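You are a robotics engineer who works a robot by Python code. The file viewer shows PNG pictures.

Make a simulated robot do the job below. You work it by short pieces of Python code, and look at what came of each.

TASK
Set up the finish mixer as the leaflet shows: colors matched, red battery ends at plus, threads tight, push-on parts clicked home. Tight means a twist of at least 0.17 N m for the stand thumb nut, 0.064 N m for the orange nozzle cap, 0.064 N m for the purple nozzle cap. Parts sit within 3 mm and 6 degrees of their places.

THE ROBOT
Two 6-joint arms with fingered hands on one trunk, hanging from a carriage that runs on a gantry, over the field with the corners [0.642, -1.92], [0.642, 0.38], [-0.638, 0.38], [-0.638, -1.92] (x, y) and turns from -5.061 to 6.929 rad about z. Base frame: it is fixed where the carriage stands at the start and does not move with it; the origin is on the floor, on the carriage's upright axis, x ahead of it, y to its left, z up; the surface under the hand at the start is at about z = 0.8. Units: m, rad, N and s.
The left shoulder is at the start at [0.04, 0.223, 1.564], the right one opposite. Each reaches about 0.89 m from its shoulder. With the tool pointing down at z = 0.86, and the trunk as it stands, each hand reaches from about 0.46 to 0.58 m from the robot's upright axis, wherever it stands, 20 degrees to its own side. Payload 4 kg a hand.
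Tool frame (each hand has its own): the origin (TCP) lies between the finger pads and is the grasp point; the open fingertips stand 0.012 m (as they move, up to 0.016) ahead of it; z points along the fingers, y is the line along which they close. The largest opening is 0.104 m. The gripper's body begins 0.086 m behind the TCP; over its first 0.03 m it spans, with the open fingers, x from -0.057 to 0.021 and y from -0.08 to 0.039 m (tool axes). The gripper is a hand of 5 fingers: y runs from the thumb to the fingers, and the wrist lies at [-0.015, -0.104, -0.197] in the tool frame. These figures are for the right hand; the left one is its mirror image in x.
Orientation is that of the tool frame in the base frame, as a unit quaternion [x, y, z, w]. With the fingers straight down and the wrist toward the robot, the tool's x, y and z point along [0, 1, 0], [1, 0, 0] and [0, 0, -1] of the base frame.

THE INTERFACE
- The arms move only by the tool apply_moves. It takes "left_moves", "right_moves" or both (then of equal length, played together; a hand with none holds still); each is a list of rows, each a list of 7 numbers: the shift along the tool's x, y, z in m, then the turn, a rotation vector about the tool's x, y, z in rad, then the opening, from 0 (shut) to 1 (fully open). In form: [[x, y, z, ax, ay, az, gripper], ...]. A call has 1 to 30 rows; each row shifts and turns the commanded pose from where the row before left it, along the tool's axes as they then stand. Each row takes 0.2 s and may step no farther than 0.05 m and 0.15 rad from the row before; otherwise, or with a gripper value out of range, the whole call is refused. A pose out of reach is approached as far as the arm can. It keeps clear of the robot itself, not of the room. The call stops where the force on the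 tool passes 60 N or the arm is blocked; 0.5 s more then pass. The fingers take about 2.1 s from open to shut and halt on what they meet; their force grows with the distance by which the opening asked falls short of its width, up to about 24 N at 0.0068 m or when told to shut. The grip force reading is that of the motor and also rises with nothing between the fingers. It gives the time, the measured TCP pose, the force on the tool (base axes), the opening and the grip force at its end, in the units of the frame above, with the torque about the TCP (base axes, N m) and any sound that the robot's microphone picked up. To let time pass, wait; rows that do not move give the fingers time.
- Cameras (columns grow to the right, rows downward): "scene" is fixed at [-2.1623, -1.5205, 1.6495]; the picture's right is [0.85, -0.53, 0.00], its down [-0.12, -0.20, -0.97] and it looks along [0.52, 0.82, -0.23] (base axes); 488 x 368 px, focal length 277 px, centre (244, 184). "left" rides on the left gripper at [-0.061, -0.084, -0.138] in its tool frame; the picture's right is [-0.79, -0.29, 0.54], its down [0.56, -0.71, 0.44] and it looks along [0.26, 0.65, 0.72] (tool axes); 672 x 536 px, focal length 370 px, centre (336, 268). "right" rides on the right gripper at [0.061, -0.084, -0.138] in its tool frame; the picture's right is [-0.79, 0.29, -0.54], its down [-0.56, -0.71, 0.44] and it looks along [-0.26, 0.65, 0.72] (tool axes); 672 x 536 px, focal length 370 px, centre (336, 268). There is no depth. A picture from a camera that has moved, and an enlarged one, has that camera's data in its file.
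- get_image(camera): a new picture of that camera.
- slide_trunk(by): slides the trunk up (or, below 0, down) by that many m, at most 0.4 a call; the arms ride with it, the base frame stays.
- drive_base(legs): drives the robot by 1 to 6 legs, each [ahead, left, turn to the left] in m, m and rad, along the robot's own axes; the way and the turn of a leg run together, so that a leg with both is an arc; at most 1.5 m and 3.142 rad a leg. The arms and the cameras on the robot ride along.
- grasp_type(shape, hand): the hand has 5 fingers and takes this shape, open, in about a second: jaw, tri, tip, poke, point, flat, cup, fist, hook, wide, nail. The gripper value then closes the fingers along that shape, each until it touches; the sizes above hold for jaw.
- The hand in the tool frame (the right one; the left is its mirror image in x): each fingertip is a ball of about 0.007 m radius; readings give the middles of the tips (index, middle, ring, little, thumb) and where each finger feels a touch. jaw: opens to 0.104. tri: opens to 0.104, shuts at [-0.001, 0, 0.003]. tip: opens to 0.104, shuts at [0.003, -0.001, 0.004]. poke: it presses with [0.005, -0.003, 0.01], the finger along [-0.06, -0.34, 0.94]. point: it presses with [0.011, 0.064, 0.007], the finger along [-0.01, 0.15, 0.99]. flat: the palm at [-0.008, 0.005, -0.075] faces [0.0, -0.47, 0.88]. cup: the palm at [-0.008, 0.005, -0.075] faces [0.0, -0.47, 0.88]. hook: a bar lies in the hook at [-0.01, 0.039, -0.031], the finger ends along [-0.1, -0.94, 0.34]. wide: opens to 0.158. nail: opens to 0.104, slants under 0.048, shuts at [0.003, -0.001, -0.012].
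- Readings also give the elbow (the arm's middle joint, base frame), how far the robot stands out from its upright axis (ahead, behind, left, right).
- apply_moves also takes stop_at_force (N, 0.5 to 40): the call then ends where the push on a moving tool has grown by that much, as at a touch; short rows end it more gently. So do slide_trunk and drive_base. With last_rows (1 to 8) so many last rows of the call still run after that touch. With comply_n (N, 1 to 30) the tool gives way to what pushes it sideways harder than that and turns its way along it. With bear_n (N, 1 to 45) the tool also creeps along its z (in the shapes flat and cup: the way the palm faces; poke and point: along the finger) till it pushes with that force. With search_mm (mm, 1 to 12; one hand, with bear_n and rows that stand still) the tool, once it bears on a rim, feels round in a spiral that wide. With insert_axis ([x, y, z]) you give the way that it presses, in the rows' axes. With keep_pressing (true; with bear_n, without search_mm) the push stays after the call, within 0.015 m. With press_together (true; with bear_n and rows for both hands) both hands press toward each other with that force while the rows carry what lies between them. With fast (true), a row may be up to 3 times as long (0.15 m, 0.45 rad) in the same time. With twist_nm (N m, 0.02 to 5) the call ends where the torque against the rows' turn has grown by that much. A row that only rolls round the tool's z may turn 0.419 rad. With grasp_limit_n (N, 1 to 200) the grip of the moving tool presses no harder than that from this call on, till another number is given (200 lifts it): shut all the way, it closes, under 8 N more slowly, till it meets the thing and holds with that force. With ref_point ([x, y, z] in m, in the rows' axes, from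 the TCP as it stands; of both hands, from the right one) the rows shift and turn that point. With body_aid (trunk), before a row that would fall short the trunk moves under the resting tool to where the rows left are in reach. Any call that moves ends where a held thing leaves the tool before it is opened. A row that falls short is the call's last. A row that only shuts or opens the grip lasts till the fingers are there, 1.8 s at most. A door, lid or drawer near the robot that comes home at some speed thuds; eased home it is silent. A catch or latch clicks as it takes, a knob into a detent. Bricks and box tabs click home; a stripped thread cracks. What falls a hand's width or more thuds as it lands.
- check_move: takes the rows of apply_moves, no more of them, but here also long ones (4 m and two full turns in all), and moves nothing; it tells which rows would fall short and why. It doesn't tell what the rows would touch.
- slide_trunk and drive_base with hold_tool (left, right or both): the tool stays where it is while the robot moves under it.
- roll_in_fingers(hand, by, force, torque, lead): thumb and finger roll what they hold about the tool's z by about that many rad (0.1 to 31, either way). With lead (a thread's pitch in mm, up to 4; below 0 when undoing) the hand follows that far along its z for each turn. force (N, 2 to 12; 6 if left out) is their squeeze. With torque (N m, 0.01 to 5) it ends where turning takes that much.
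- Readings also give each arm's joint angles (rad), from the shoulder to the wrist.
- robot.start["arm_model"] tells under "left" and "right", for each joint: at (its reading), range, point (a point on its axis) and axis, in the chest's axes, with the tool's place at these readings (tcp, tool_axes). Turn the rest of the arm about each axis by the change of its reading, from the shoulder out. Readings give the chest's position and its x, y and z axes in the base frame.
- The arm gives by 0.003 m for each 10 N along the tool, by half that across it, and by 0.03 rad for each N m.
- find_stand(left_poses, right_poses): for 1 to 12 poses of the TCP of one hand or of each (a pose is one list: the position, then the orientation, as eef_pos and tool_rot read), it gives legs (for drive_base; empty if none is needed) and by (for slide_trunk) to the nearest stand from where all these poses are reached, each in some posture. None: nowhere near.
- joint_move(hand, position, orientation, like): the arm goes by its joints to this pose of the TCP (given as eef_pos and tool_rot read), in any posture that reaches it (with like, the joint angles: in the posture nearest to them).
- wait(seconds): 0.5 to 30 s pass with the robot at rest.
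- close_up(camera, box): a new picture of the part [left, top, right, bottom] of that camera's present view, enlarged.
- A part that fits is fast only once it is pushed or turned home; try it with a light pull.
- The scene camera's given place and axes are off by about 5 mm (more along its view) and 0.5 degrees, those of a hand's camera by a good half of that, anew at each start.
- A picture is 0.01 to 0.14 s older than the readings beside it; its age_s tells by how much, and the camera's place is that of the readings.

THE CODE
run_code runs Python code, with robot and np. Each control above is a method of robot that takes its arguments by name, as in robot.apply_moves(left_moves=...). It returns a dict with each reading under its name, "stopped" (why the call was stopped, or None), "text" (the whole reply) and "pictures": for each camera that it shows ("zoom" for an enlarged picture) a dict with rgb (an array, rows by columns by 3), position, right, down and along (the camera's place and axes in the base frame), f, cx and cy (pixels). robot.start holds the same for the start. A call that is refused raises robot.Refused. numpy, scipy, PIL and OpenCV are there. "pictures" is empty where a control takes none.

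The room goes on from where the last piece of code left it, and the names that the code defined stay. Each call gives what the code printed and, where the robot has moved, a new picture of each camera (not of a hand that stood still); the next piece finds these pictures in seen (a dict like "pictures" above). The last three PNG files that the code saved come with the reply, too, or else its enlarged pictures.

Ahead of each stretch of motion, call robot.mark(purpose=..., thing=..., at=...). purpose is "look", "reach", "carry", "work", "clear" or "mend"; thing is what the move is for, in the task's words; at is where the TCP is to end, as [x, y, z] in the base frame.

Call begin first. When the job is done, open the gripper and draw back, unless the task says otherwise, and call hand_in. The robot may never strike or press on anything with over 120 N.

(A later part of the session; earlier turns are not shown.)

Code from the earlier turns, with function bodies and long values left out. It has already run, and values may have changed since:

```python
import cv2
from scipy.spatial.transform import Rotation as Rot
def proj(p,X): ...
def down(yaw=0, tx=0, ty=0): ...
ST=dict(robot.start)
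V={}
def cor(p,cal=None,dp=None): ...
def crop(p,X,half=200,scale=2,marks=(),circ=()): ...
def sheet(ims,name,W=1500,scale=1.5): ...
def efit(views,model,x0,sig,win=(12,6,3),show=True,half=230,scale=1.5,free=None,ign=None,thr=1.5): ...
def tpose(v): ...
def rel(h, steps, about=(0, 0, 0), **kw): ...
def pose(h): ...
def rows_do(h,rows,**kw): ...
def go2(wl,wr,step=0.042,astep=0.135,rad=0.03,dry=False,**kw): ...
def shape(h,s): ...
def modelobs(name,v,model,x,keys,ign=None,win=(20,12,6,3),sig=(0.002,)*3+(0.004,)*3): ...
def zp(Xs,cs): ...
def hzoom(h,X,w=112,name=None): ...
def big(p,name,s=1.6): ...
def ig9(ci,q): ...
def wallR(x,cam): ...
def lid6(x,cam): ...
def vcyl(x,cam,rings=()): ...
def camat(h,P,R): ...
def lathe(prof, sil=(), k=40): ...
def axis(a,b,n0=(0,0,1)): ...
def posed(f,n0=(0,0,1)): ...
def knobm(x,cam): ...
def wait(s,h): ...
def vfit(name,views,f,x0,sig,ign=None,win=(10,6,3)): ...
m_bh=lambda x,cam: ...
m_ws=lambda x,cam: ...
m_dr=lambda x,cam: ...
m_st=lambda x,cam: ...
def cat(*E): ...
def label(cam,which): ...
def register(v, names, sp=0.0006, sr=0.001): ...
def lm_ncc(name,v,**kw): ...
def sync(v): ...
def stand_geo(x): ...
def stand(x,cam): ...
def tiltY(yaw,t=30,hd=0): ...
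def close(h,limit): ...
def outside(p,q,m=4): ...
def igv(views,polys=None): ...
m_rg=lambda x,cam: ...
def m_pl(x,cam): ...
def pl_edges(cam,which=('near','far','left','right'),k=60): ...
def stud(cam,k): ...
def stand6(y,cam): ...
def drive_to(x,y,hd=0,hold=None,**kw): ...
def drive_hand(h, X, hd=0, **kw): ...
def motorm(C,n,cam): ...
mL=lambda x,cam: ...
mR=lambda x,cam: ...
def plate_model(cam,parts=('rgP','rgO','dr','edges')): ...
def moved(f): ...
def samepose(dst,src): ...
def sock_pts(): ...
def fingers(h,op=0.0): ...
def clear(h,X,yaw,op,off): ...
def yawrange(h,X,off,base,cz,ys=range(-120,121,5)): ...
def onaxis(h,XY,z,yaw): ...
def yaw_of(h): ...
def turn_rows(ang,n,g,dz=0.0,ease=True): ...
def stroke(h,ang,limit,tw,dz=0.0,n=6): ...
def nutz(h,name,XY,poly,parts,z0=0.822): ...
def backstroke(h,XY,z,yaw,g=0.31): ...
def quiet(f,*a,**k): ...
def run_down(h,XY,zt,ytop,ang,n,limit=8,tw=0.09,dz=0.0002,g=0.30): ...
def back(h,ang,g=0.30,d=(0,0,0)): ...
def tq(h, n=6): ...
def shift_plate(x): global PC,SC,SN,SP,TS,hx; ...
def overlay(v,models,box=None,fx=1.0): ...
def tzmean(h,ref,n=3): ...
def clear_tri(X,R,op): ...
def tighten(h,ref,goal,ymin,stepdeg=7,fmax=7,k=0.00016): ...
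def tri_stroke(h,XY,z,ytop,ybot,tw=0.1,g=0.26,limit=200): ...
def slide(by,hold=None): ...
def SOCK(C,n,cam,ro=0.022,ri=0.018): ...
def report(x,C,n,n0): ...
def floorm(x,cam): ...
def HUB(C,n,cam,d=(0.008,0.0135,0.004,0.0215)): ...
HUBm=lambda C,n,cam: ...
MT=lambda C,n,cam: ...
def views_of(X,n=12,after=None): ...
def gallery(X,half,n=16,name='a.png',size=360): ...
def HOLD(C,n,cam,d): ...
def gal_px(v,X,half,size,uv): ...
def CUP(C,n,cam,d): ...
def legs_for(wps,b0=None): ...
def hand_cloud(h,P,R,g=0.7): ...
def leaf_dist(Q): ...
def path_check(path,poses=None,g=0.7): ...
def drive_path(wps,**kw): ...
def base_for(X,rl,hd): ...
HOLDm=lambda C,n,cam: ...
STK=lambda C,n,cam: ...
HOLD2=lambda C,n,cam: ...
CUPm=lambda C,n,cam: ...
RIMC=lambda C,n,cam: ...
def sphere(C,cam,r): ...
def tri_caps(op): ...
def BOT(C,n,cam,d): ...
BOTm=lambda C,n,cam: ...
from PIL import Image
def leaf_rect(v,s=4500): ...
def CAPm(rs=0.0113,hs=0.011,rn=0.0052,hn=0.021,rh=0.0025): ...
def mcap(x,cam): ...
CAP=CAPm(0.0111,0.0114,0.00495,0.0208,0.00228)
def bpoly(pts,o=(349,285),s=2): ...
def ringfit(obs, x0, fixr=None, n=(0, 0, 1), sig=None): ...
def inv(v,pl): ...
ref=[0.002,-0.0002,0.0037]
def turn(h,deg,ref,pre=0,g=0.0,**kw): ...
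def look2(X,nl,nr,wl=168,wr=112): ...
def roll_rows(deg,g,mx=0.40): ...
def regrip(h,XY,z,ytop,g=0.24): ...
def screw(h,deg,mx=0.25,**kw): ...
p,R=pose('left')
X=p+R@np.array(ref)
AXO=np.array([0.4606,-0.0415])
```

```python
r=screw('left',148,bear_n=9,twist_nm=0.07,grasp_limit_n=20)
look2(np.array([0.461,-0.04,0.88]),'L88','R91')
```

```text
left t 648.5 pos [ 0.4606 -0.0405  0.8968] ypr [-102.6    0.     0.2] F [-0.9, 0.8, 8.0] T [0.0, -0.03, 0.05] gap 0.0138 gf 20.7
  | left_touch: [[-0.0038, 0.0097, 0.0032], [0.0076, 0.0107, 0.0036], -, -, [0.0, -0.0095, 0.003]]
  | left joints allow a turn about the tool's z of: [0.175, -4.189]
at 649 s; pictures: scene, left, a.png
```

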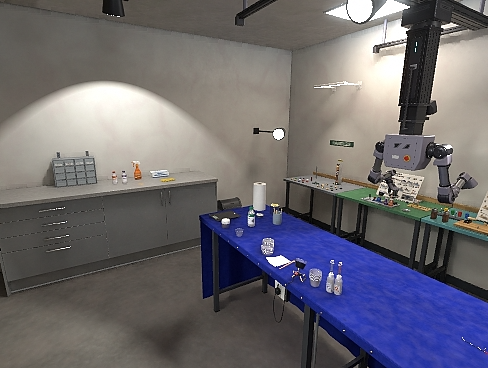

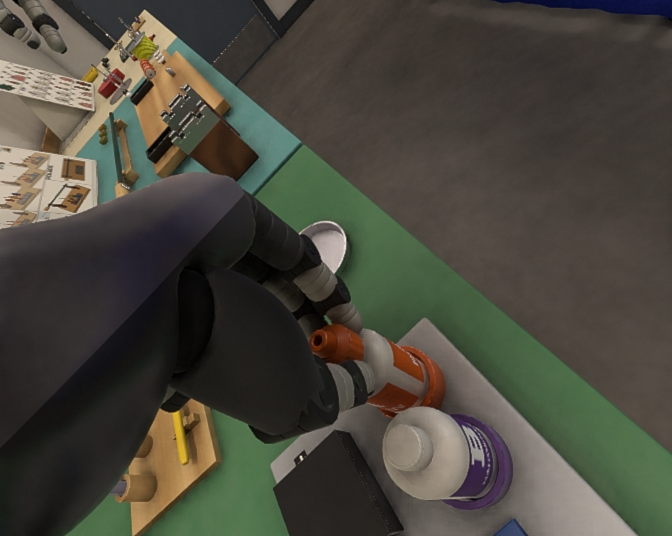

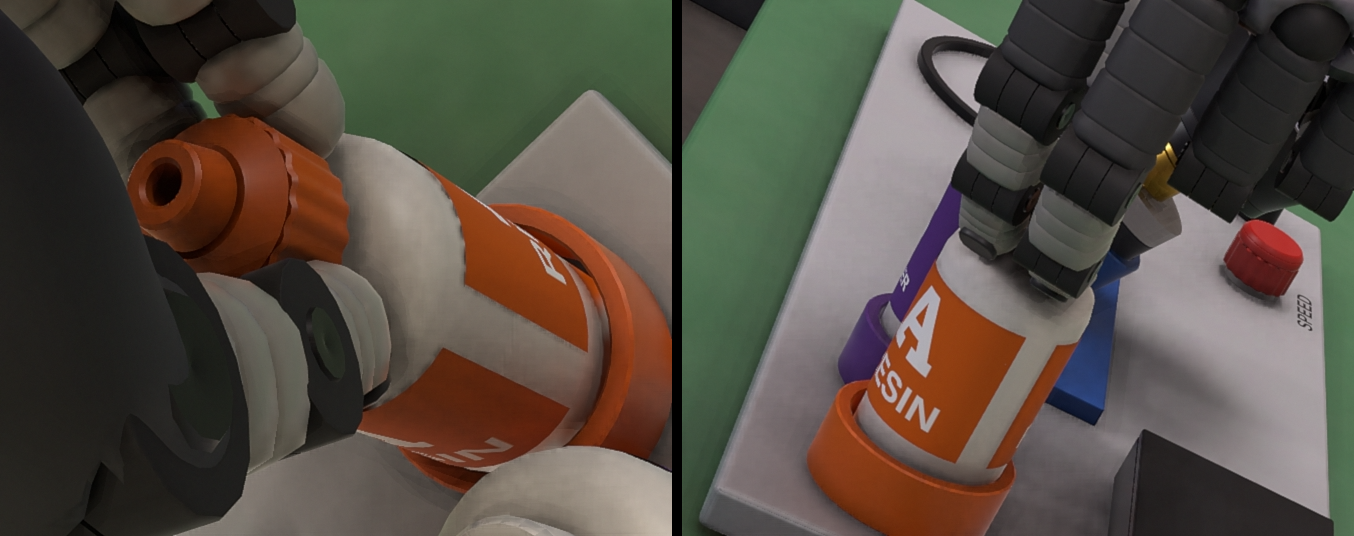

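```python
print(ST['left_fingertips'])
def capfit(v,c0,poly=None,sig=(0.002,0.002,0.002,0.002,0.002),win=(14,8,4,3)):
    x,im=efit([v],posed(CAP),[*c0,0,0],sig,win=win,ign=igv([v],{v:[np.array(poly,float)]} if poly is not None else {}));print(v,x*1e3);return x,im
def NECKm(C,n,cam): return lathe([(0.0605,0.0168,'front')],[(0.02,0.0167,0.062,0.0167)],k=60)(C,n,cam)
ims=[]
for v,poly,z in (('L85',[(0,0),(150,0),(200,260),(260,305),(360,295),(440,320),(450,536),(0,536)],0.8932),('L86',[(0,0),(60,0),(150,240),(190,262),(280,248),(360,275),(370,536),(0,536)],0.892),('L87',[(0,0),(60,0),(170,255),(250,325),(380,318),(440,400),(440,536),(0,536)],0.892),('L88',[(0,0),(40,0),(135,230),(200,270),(280,258),(380,275),(390,536),(0,536)],0.891)):
    P,R=tpose(v);p=cor(V[v])
    x,im=capfit(v,[0.4606,-0.0412,z],poly,sig=(0.002,0.002,0.002,0.002,0.002));ims+=im
    print('   tool',R.T@(x[:3]-P)*1e3)
sheet(ims,'a.png',scale=1)
tzmean('left',ref,3)
```

```text
[[-0.0066, 0.0129, 0.0027], [0.0099, 0.0147, 0.0032], [0.0267, -0.0052, -0.0661], [0.0433, -0.0085, -0.0706], [-0.0006, -0.0141, 0.0033]]
L85 [460.4793 -41.6568 892.8129  -0.2077  -1.999 ]
   tool [ 2.4574 -0.2155 13.2024]
L86 [460.9013 -41.5085 892.6868  -2.1251   1.8397]
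   tool [ 2.3466 -0.1054 12.1448]
L87 [461.0711 -40.2146 893.056   -2.4162  -2.7116]
   tool [3.1705 0.9616 9.6593]
L88 [461.8394 -40.6672 890.4794  -1.0455   0.2567]
   tool [ 1.2577 -0.1116  6.374 ]
[ 0.029  0.019 -0.001] 0.01575941768813156 [-1.92  0.56  7.4 ] [[-0.0046, 0.0101, 0.0025], [0.0072, 0.0113, 0.0039], None, None, [0.0001, -0.0091, 0.0028]]
at 650 s; pictures: scene, a.png
```

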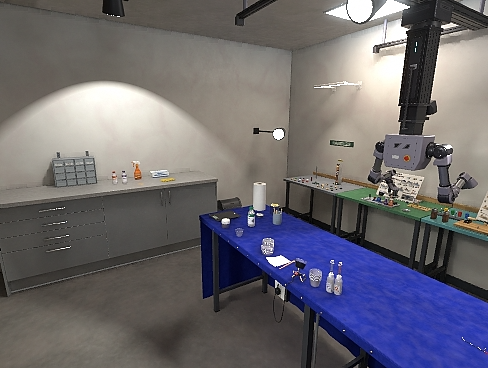

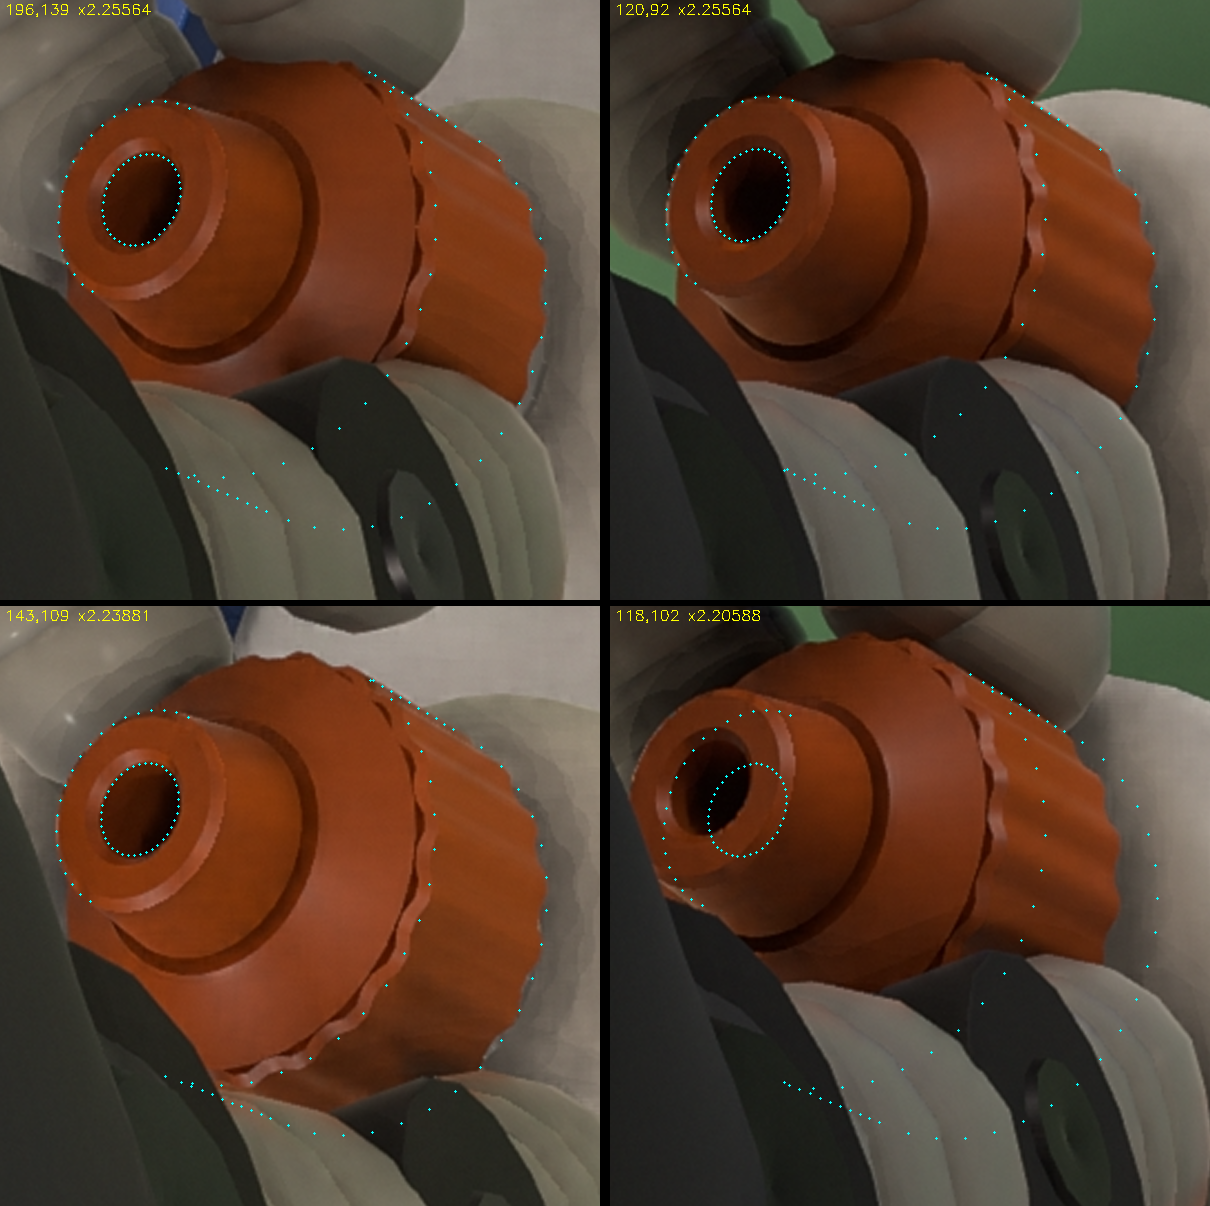

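```python
ims=[]
for v in ('R88','R89','R90','R91'):
    p=cor(V[v]);I=p['rgb'].copy()
    for z in (0.8895,0.8925,0.8925+0.0114,0.8925+0.0208):
        pass
    P,_=CAP(np.array([0.4606,-0.0412,0.892]),np.array([0,0,1.]),p['position'])
    c=proj(p,np.array([0.4606,-0.0412,0.888]));im=crop(p,c,115,3);o=np.array([int(c[0])-115,int(c[1])-115])
    for a in (proj(p,P)-o)*3: cv2.circle(im,(int(a[0]),int(a[1])),1,(0,255,255),-1)
    ims.append(im);print(v,c,V[v]['tp'])
sheet(ims,'a.png',scale=1)
x,im=capfit('L88',[0.4606,-0.0402,0.8925],[(0,0),(40,0),(135,230),(200,270),(280,258),(380,275),(390,536),(0,536)]);P,R=tpose('L88');print(R.T@(x[:3]-P)*1e3);sheet(im,'b.png',scale=1)
```

```text
R88 [349.3477 241.2837] [ 0.5087 -0.4729  1.0296]
R89 [349.3477 241.2837] [ 0.5087 -0.4729  1.0296]
R90 [337.3477 259.2837] [ 0.5087 -0.4729  1.0296]
R91 [349.3477 241.2837] [ 0.5087 -0.4729  1.0296]
L88 [462.4415 -42.4247 891.5176  -0.5925   1.3454]
[2.2313 1.4717 5.3373]
at 650 s; pictures: a.png, b.png
```

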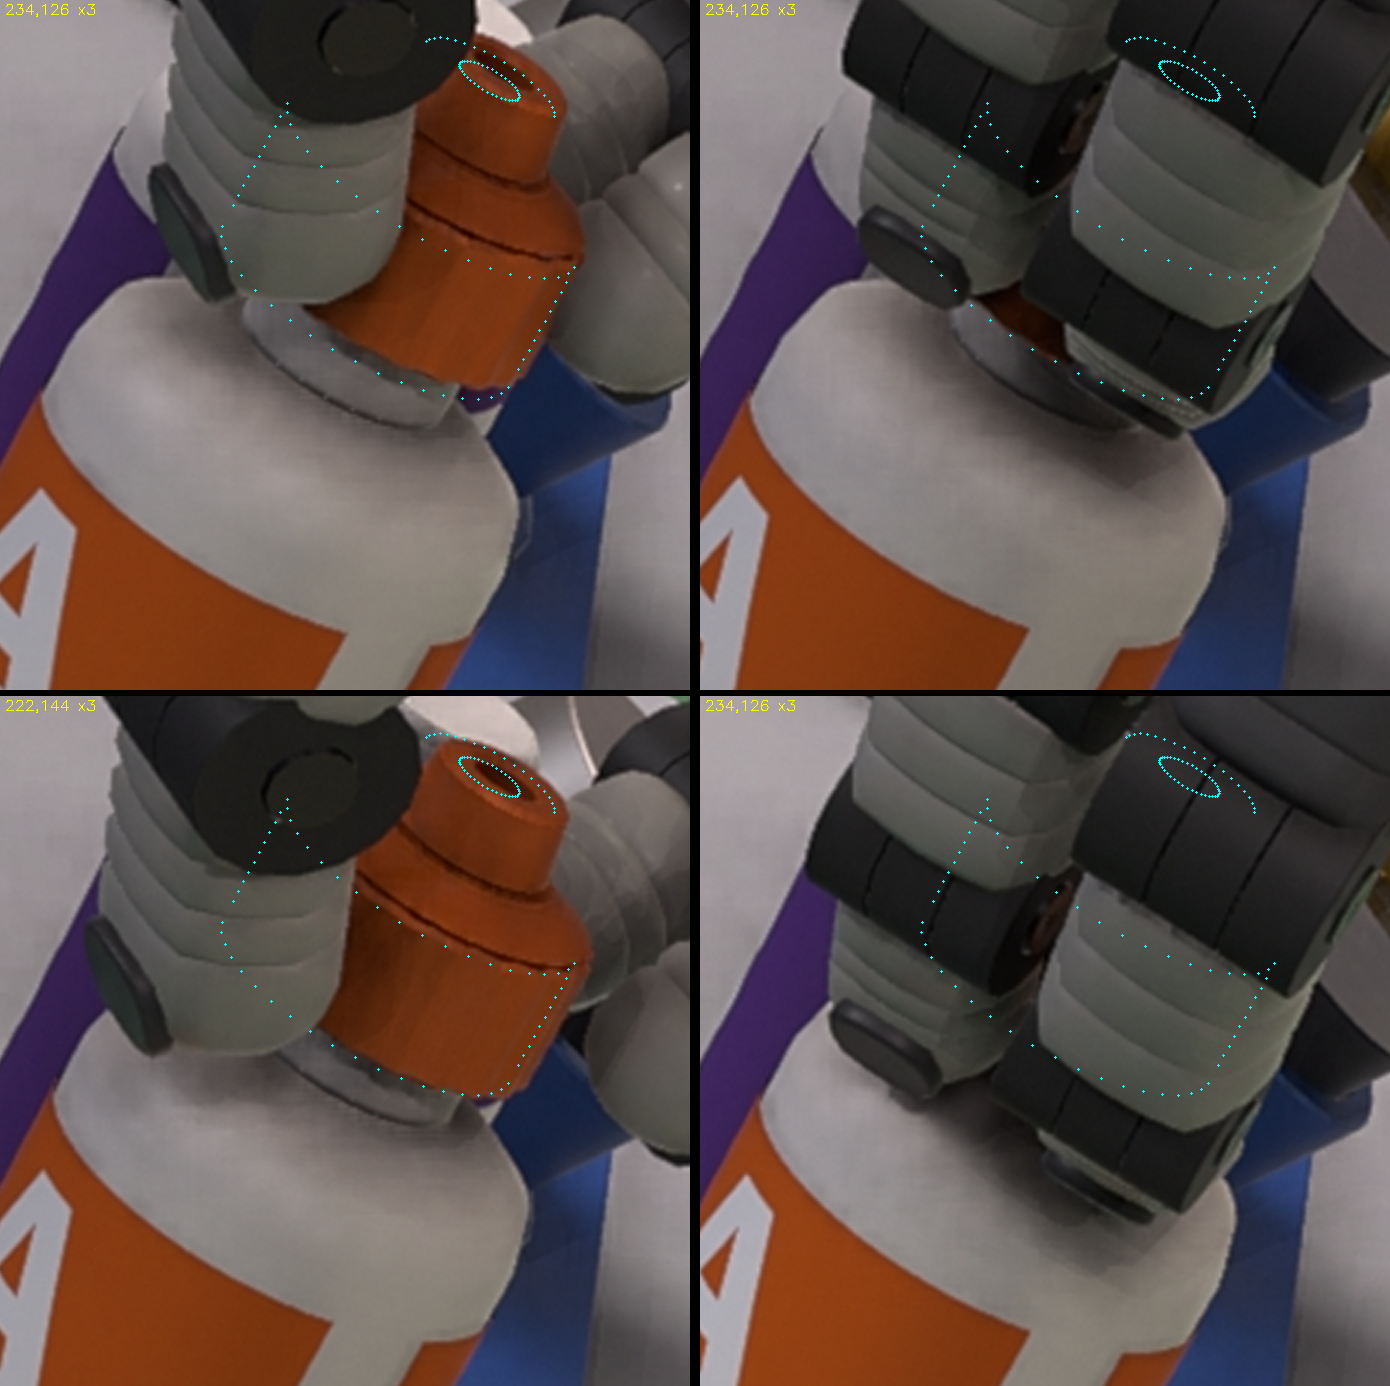

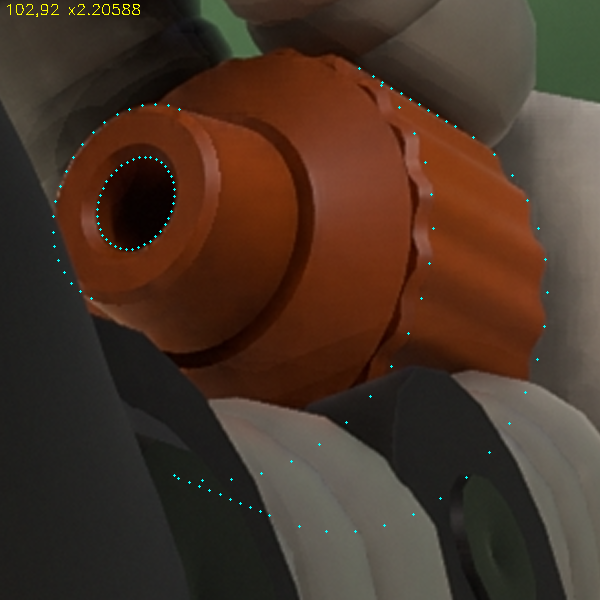

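```python
AXO=np.array([0.4612,-0.0412])
robot.mark(purpose='work',thing='orange nozzle cap',at=[0.4611,-0.041,0.902])
regrip('left',AXO,0.8990,45)
look2(np.array([0.461,-0.04,0.885]),'L89','R92')
x,im=efit(['L89','R92'],posed(CAP),[0.4612,-0.0405,0.8915,0,0],[0.002,0.002,0.002,0.002,0.002],win=(14,8,4,3),ign=igv(['L89','R92'],{'L89':[np.array([(0,0),(60,0),(170,255),(250,325),(380,318),(440,400),(440,536),(0,536)],float)],'R92':[np.array([(250,0),(250,260),(340,260),(345,200),(365,170),(380,0)],float)]}));print(x*1e3)
P,R=tpose('L89');print(R.T@(x[:3]-P)*1e3);sheet(im,'b.png',scale=1)
```

```text
left t 653.2 pos [ 0.4611 -0.044   0.9005] ypr [44.7 -0.1  0.1] F [0.7, 0.3, 0.3] T [0.0, -0.02, 0.0] gap 0.0258 gf 0.2
  | left joints allow a turn about the tool's z of: [2.793, -1.571]
[460.5434 -41.2591 891.5501  -1.6141  -3.0629]
[2.2877 1.5479 8.936 ]
at 653 s; pictures: scene, left, a.png, b.png
```

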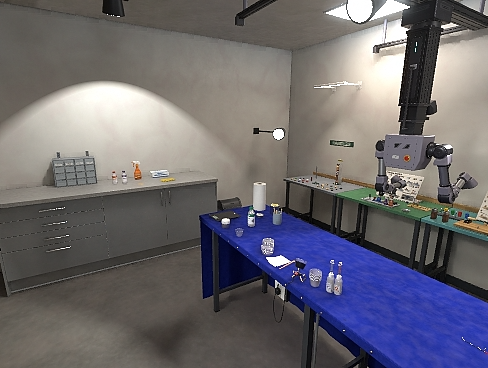

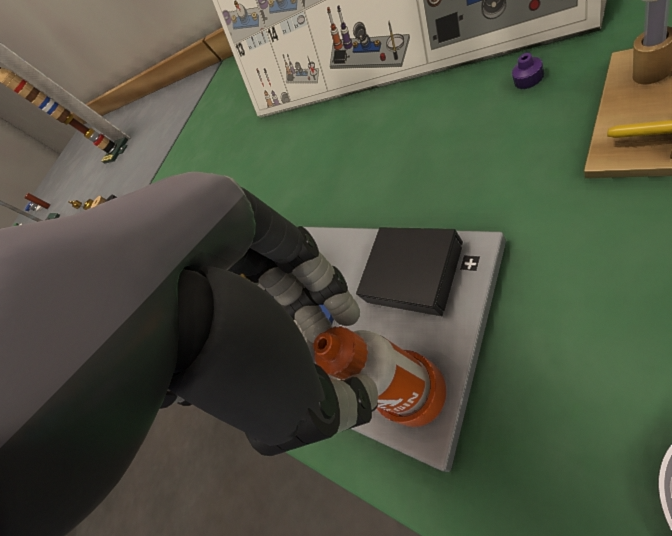

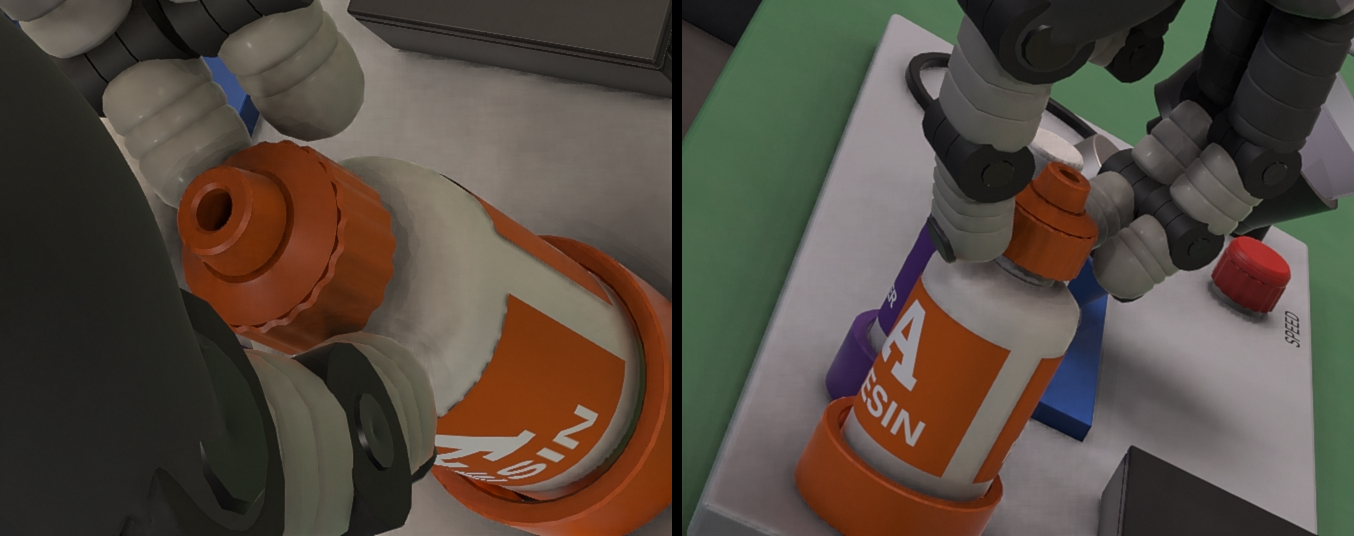

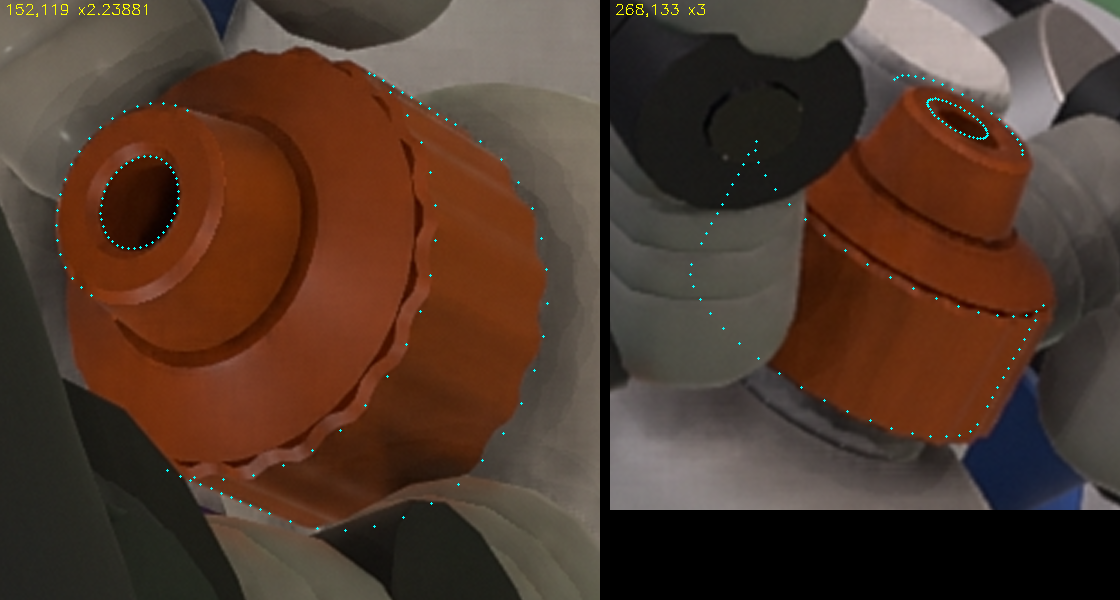

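```python
rows_do('left',[[0.0002,0.0012,-0.0015,0,0,0,0.18]]+[[0,0,0,0,0,0,0.0]]*2,grasp_limit_n=200)
print(ST['left_fingertips'])
ST['left_touch']=None
r=rows_do('left',roll_rows(148,0.0,0.17),ref_point=ref,bear_n=6,twist_nm=0.07)
print(ST['left_fingertips'])
look2(np.array([0.461,-0.04,0.88]),'L90','R93')
```

```text
left t 654.4 pos [ 0.4618 -0.0428  0.9019] ypr [44.7 -0.1  0.2] F [0.3, -0.3, -0.8] T [0.0, -0.02, 0.0] gap 0.0162 gf 21.2
  | left_mean force: [0.2, -0.22, -0.06]
  | left_touch: [[-0.0042, 0.0107, 0.0037], [0.0074, 0.0115, 0.0029], -, -, [0.0013, -0.0079, 0.0022]]
  | right_mean force: [-0.07, 0.36, -0.13]
  | left joints allow a turn about the tool's z of: [2.793, -1.571]
[[-0.0065, 0.014, 0.0037], [0.01, 0.0143, 0.003], [0.0264, -0.0075, -0.0584], [0.0425, -0.0089, -0.065], [0.0001, -0.0132, 0.0022]]
left t 658.1 pos [ 0.4593 -0.0408  0.8997] ypr [-103.    -0.     0.2] F [0.3, 0.3, 5.0] T [0.01, -0.01, 0.04] gap 0.014 gf 24.3
  | left_touch: [[-0.0044, 0.0098, 0.0045], [0.0076, 0.0096, 0.003], -, -, [-0.0001, -0.0087, 0.002]]
  | left joints allow a turn about the tool's z of: [0.175, -4.189]
[[-0.0065, 0.0131, 0.0037], [0.0104, 0.0126, 0.0033], [0.0277, -0.0046, -0.066], [0.0429, -0.0071, -0.0706], [0.0, -0.0138, 0.0017]]
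at 658 s; pictures: scene, left, a.png
```

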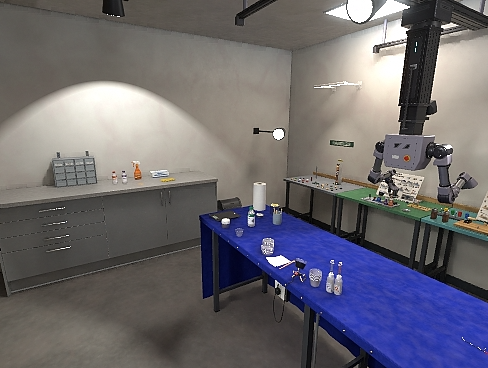

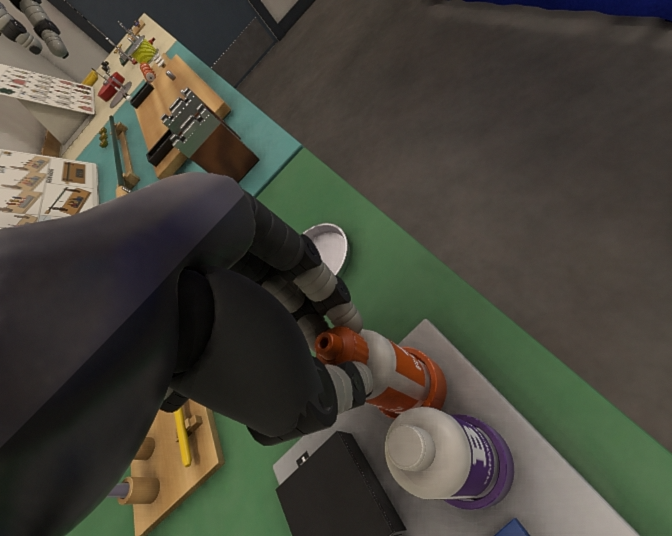

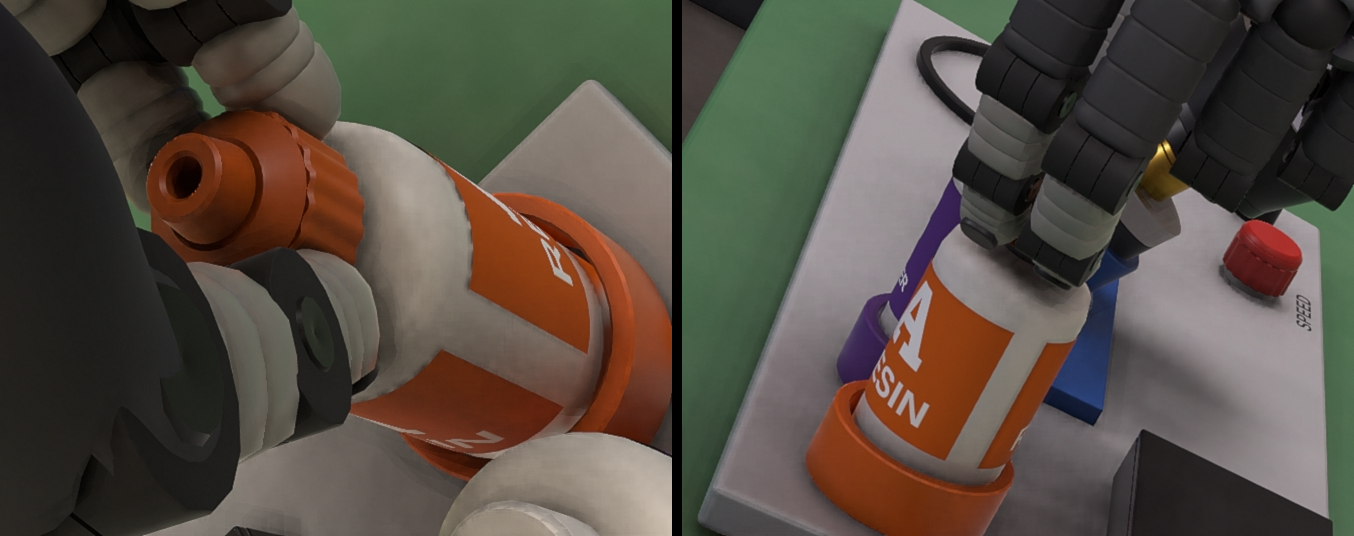

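```python
tzmean('left',ref,3)
x,im=capfit('L90',[0.4606,-0.0412,0.8905],[(0,0),(60,0),(150,235),(190,262),(280,248),(365,275),(380,536),(0,536)]);P,R=tpose('L90');print(R.T@(x[:3]-P)*1e3)
# label angle from the right view
def label_az(v,C,z=0.855,r=0.0167):
    p=cor(V[v]);a=np.radians(np.arange(-170,-10,0.25));P=np.c_[C[0]+r*np.cos(a),C[1]+r*np.sin(a),np.full(len(a),z)];q=proj(p,P).astype(np.float32)-0.5
    c=cv2.remap(p['rgb'],q[None,:,0],q[None,:,1],cv2.INTER_LINEAR)[0].astype(float);s=(c.max(1)-c.min(1))/(c.max(1)+1)>0.4
    return np.degrees(a[1:][s[1:]!=s[:-1]]).round(1)
for v in ('R87','R88','R89','R90','R91','R92','R93'): print(v,label_az(v,(0.461,-0.0412),0.868))
```

```text
[0.029 0.01  0.019] 0.019289218866070892 [0.19 0.3  4.83] [[-0.0036, 0.0101, 0.004], [0.0081, 0.0103, 0.0029], None, None, [0.0, -0.0093, 0.0014]]
L90 [461.0156 -42.8573 890.0774  -2.8393   1.7852]
[2.0691 1.6395 9.6374]
R87 [-152.5 -131.5  -62.8  -34.5]
R88 [-153.  -131.8  -63.   -35. ]
R89 [-156.5 -135.5  -67.8  -38.8]
R90 [-156.  -134.5  -67.   -38.2]
R91 [-153.5 -133.8  -66.8  -35.8]
R92 [-160.  -138.   -70.8  -42.5]
R93 [-163.8 -144.   -76.2  -48.2]
at 660 s; pictures: scene
```

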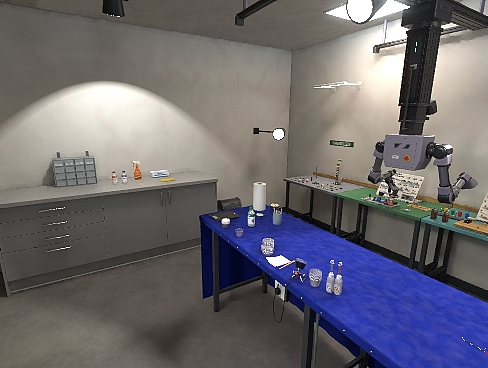

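```python
ref=[0.002,0.0006,0.0037]
AXO=np.array([0.4608,-0.0415])
robot.mark(purpose='work',thing='orange nozzle cap',at=[0.4611,-0.041,0.90])
regrip('left',AXO,0.8985,45)
look2(np.array([0.461,-0.04,0.885]),'L91','R94')
x,im=efit(['L91','R94'],posed(CAP),[0.4608,-0.0412,0.8903,0,0],[0.002,0.002,0.002,0.002,0.002],win=(14,8,4,3),ign=igv(['L91','R94'],{'L91':[np.array([(0,0),(60,0),(170,255),(250,335),(380,325),(440,400),(440,536),(0,536)],float)],'R94':[np.array([(250,0),(250,260),(340,260),(345,200),(365,170),(380,0)],float)]}));print(x*1e3)
P,R=tpose('L91');ct=R.T@(x[:3]-P);print(ct*1e3);sheet(im,'b.png',scale=1)
```

```text
left t 662.7 pos [ 0.4604 -0.0424  0.8996] ypr [44.8 -0.   0.1] F [-0.3, 0.6, 0.2] T [0.01, -0.03, -0.01] gap 0.026 gf 0.1
  | left joints allow a turn about the tool's z of: [2.793, -1.571]
[460.4023 -41.0384 889.8008  -0.6625  -3.0205]
[0.9454 0.8981 9.8191]
at 663 s; pictures: scene, left, a.png, b.png
```

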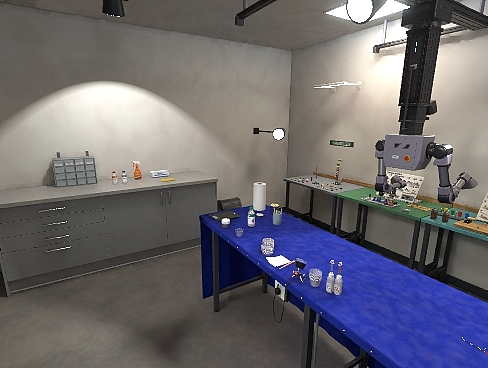

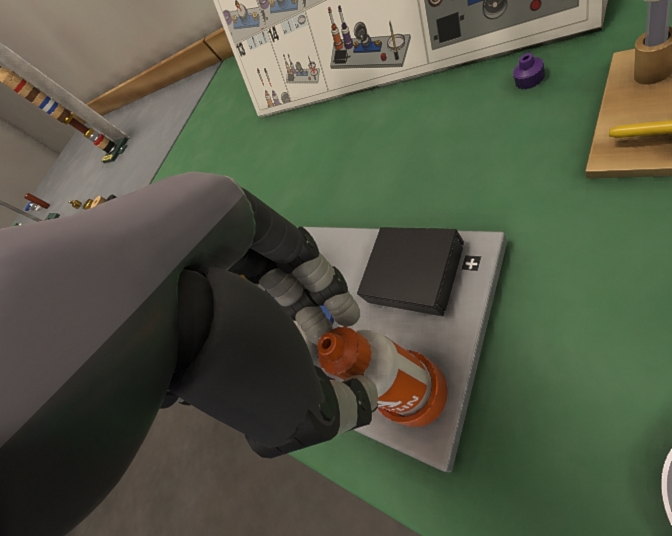

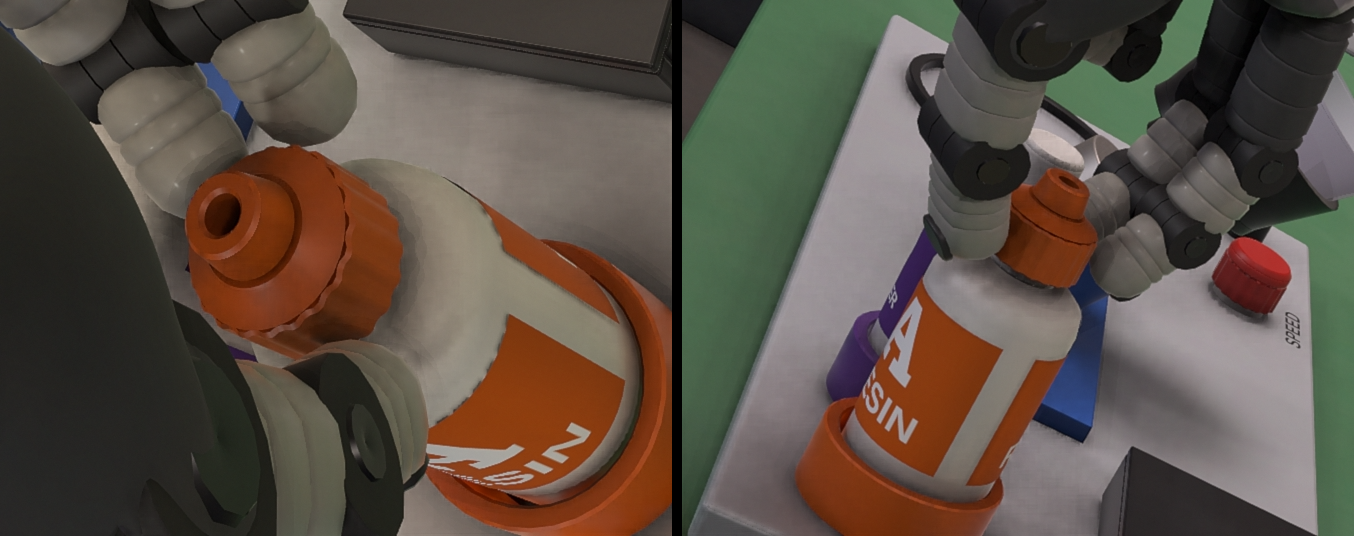

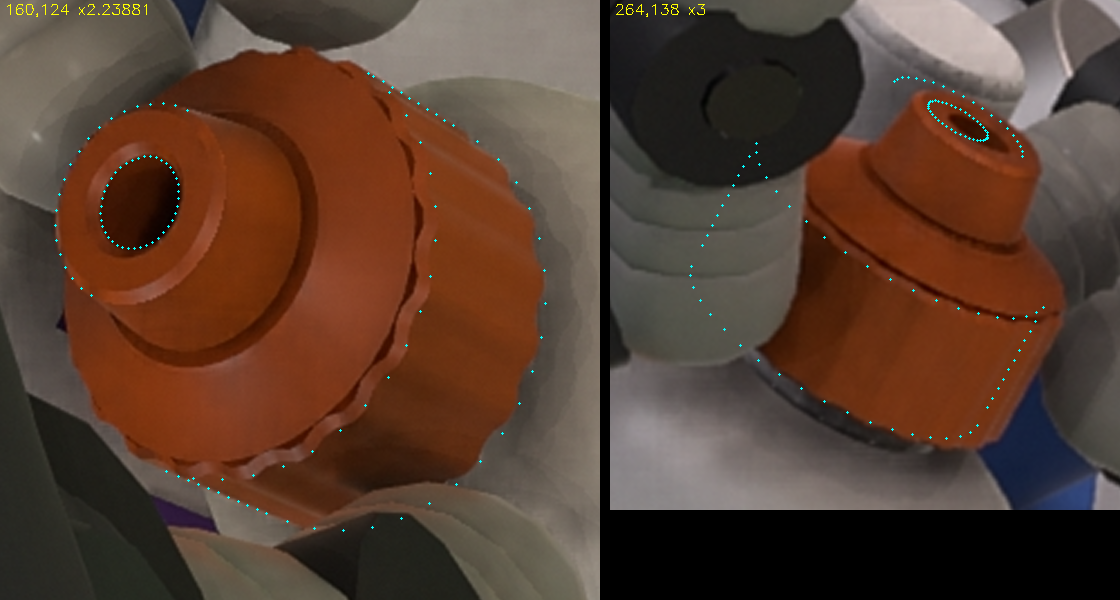

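```python
rows_do('left',[[-0.0008,0.0003,-0.0012,0,0,0,0.18]]+[[0,0,0,0,0,0,0.0]]*2,grasp_limit_n=200)
ST['left_touch']=None
r=rows_do('left',roll_rows(148,0.0,0.17),ref_point=ref,bear_n=8,twist_nm=0.07)
print(ST['left_fingertips'])
look2(np.array([0.461,-0.04,0.88]),'L92','R95');print(label_az('R94',(0.461,-0.0412),0.868),label_az('R95',(0.461,-0.0412),0.868))
```

```text
left t 664.5 pos [ 0.4615 -0.0432  0.9008] ypr [44.8 -0.   0.3] F [0.1, 0.3, -0.4] T [0.01, -0.02, -0.02] gap 0.0123 gf 24.5
  | left_mean force: [0.31, 0.09, -0.16]
  | left_touch: [[-0.003, 0.0103, 0.0045], [0.0089, 0.0099, 0.0036], -, -, [-0.0007, -0.0094, 0.0032]]
  | right_mean force: [-0.16, 0.07, 0.07]
  | left joints allow a turn about the tool's z of: [2.793, -1.571]
left t 668.3 pos [ 0.4594 -0.0397  0.899 ] ypr [-103.3    0.     0.1] F [-1.6, 0.3, 7.7] T [-0.06, -0.02, 0.03] gap 0.0122 gf 24.0
  | left_touch: [[-0.0043, 0.0101, 0.004], [0.0081, 0.01, 0.004], -, -, [0.0011, -0.0092, 0.0027]]
  | left joints allow a turn about the tool's z of: [0.175, -4.189]
[[-0.0069, 0.0133, 0.0042], [0.0108, 0.0134, 0.0043], [0.0269, -0.0036, -0.0661], [0.0428, -0.0068, -0.0707], [0.0012, -0.0141, 0.002]]
[-162.5 -142.5  -76.2  -47.8] [-166.  -146.5  -80.5  -52.2]
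at 668 s; pictures: scene, left, a.png
```

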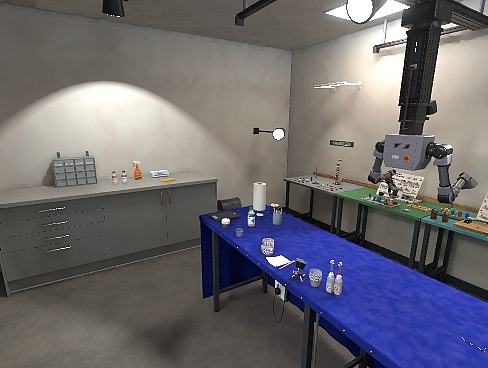

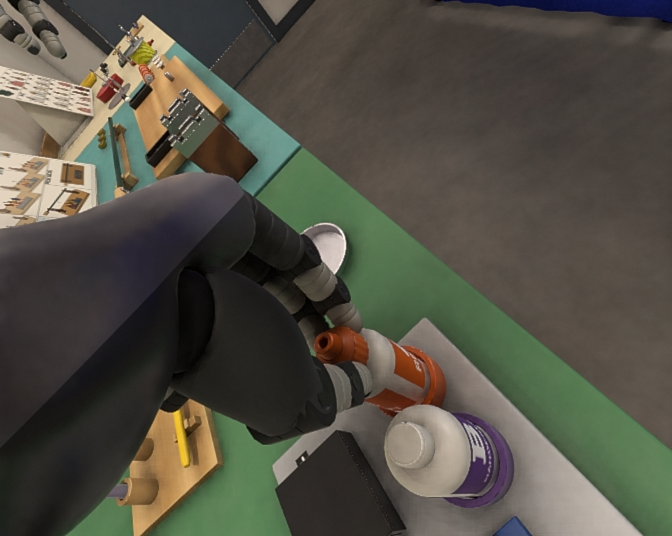

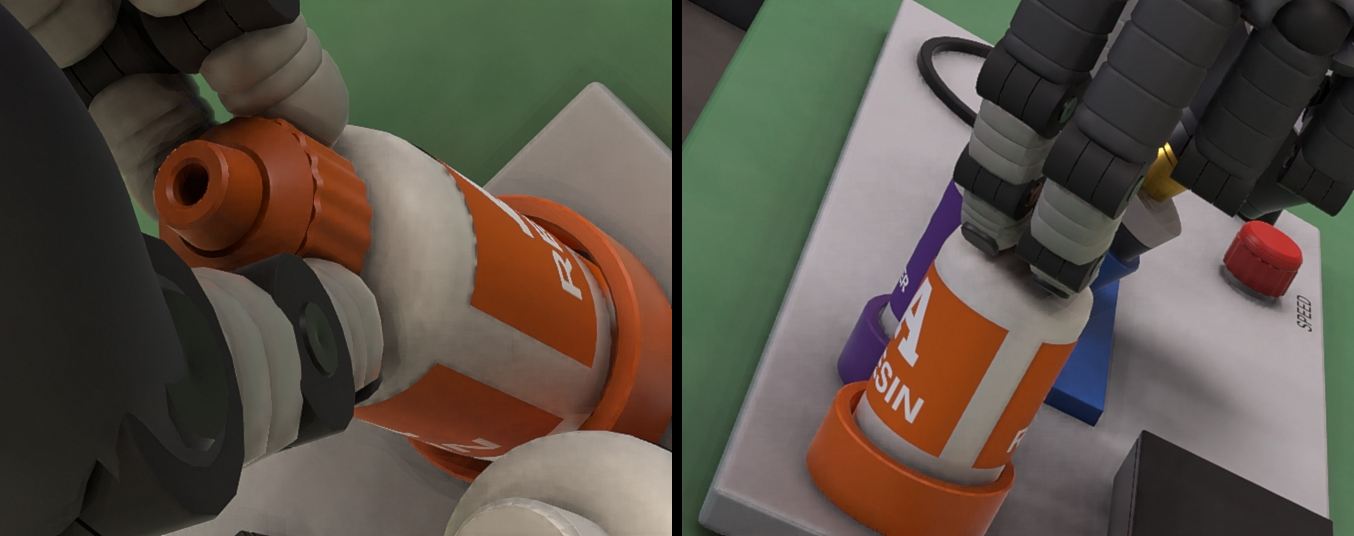

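```python
robot.mark(purpose='work',thing='orange nozzle cap',at=[0.4611,-0.041,0.90])
regrip('left',np.array([0.4612,-0.0413]),0.8982,45)
look2(np.array([0.461,-0.04,0.885]),'L93','R96')
PLm=np.array([(0,0),(60,0),(170,255),(250,335),(380,325),(440,400),(440,536),(0,536)],float);PRm=np.array([(250,0),(250,260),(340,260),(345,200),(365,170),(380,0)],float)
x,im=efit(['L93','R96'],posed(CAP),[0.4608,-0.0412,0.889,0,0],[0.002,0.002,0.002,0.002,0.002],win=(14,8,4,3),ign=igv(['L93','R96'],{'L93':[PLm],'R96':[PRm]}));print(x*1e3)
P,R=tpose('L93');ct=R.T@(x[:3]-P);print(ct*1e3);sheet(im,'b.png',scale=1)
```

```text
left t 671.4 pos [ 0.4619 -0.0449  0.8992] ypr [45.   0.3  0.2] F [0.7, 0.3, 0.6] T [-0.02, -0.01, -0.02] gap 0.0269 gf 0.0
  | left joints allow a turn about the tool's z of: [2.793, -1.571]
[460.6211 -40.013  888.6098  -4.3702  -1.9186]
[ 4.341   2.566  10.5953]
at 671 s; pictures: scene, left, a.png, b.png
```

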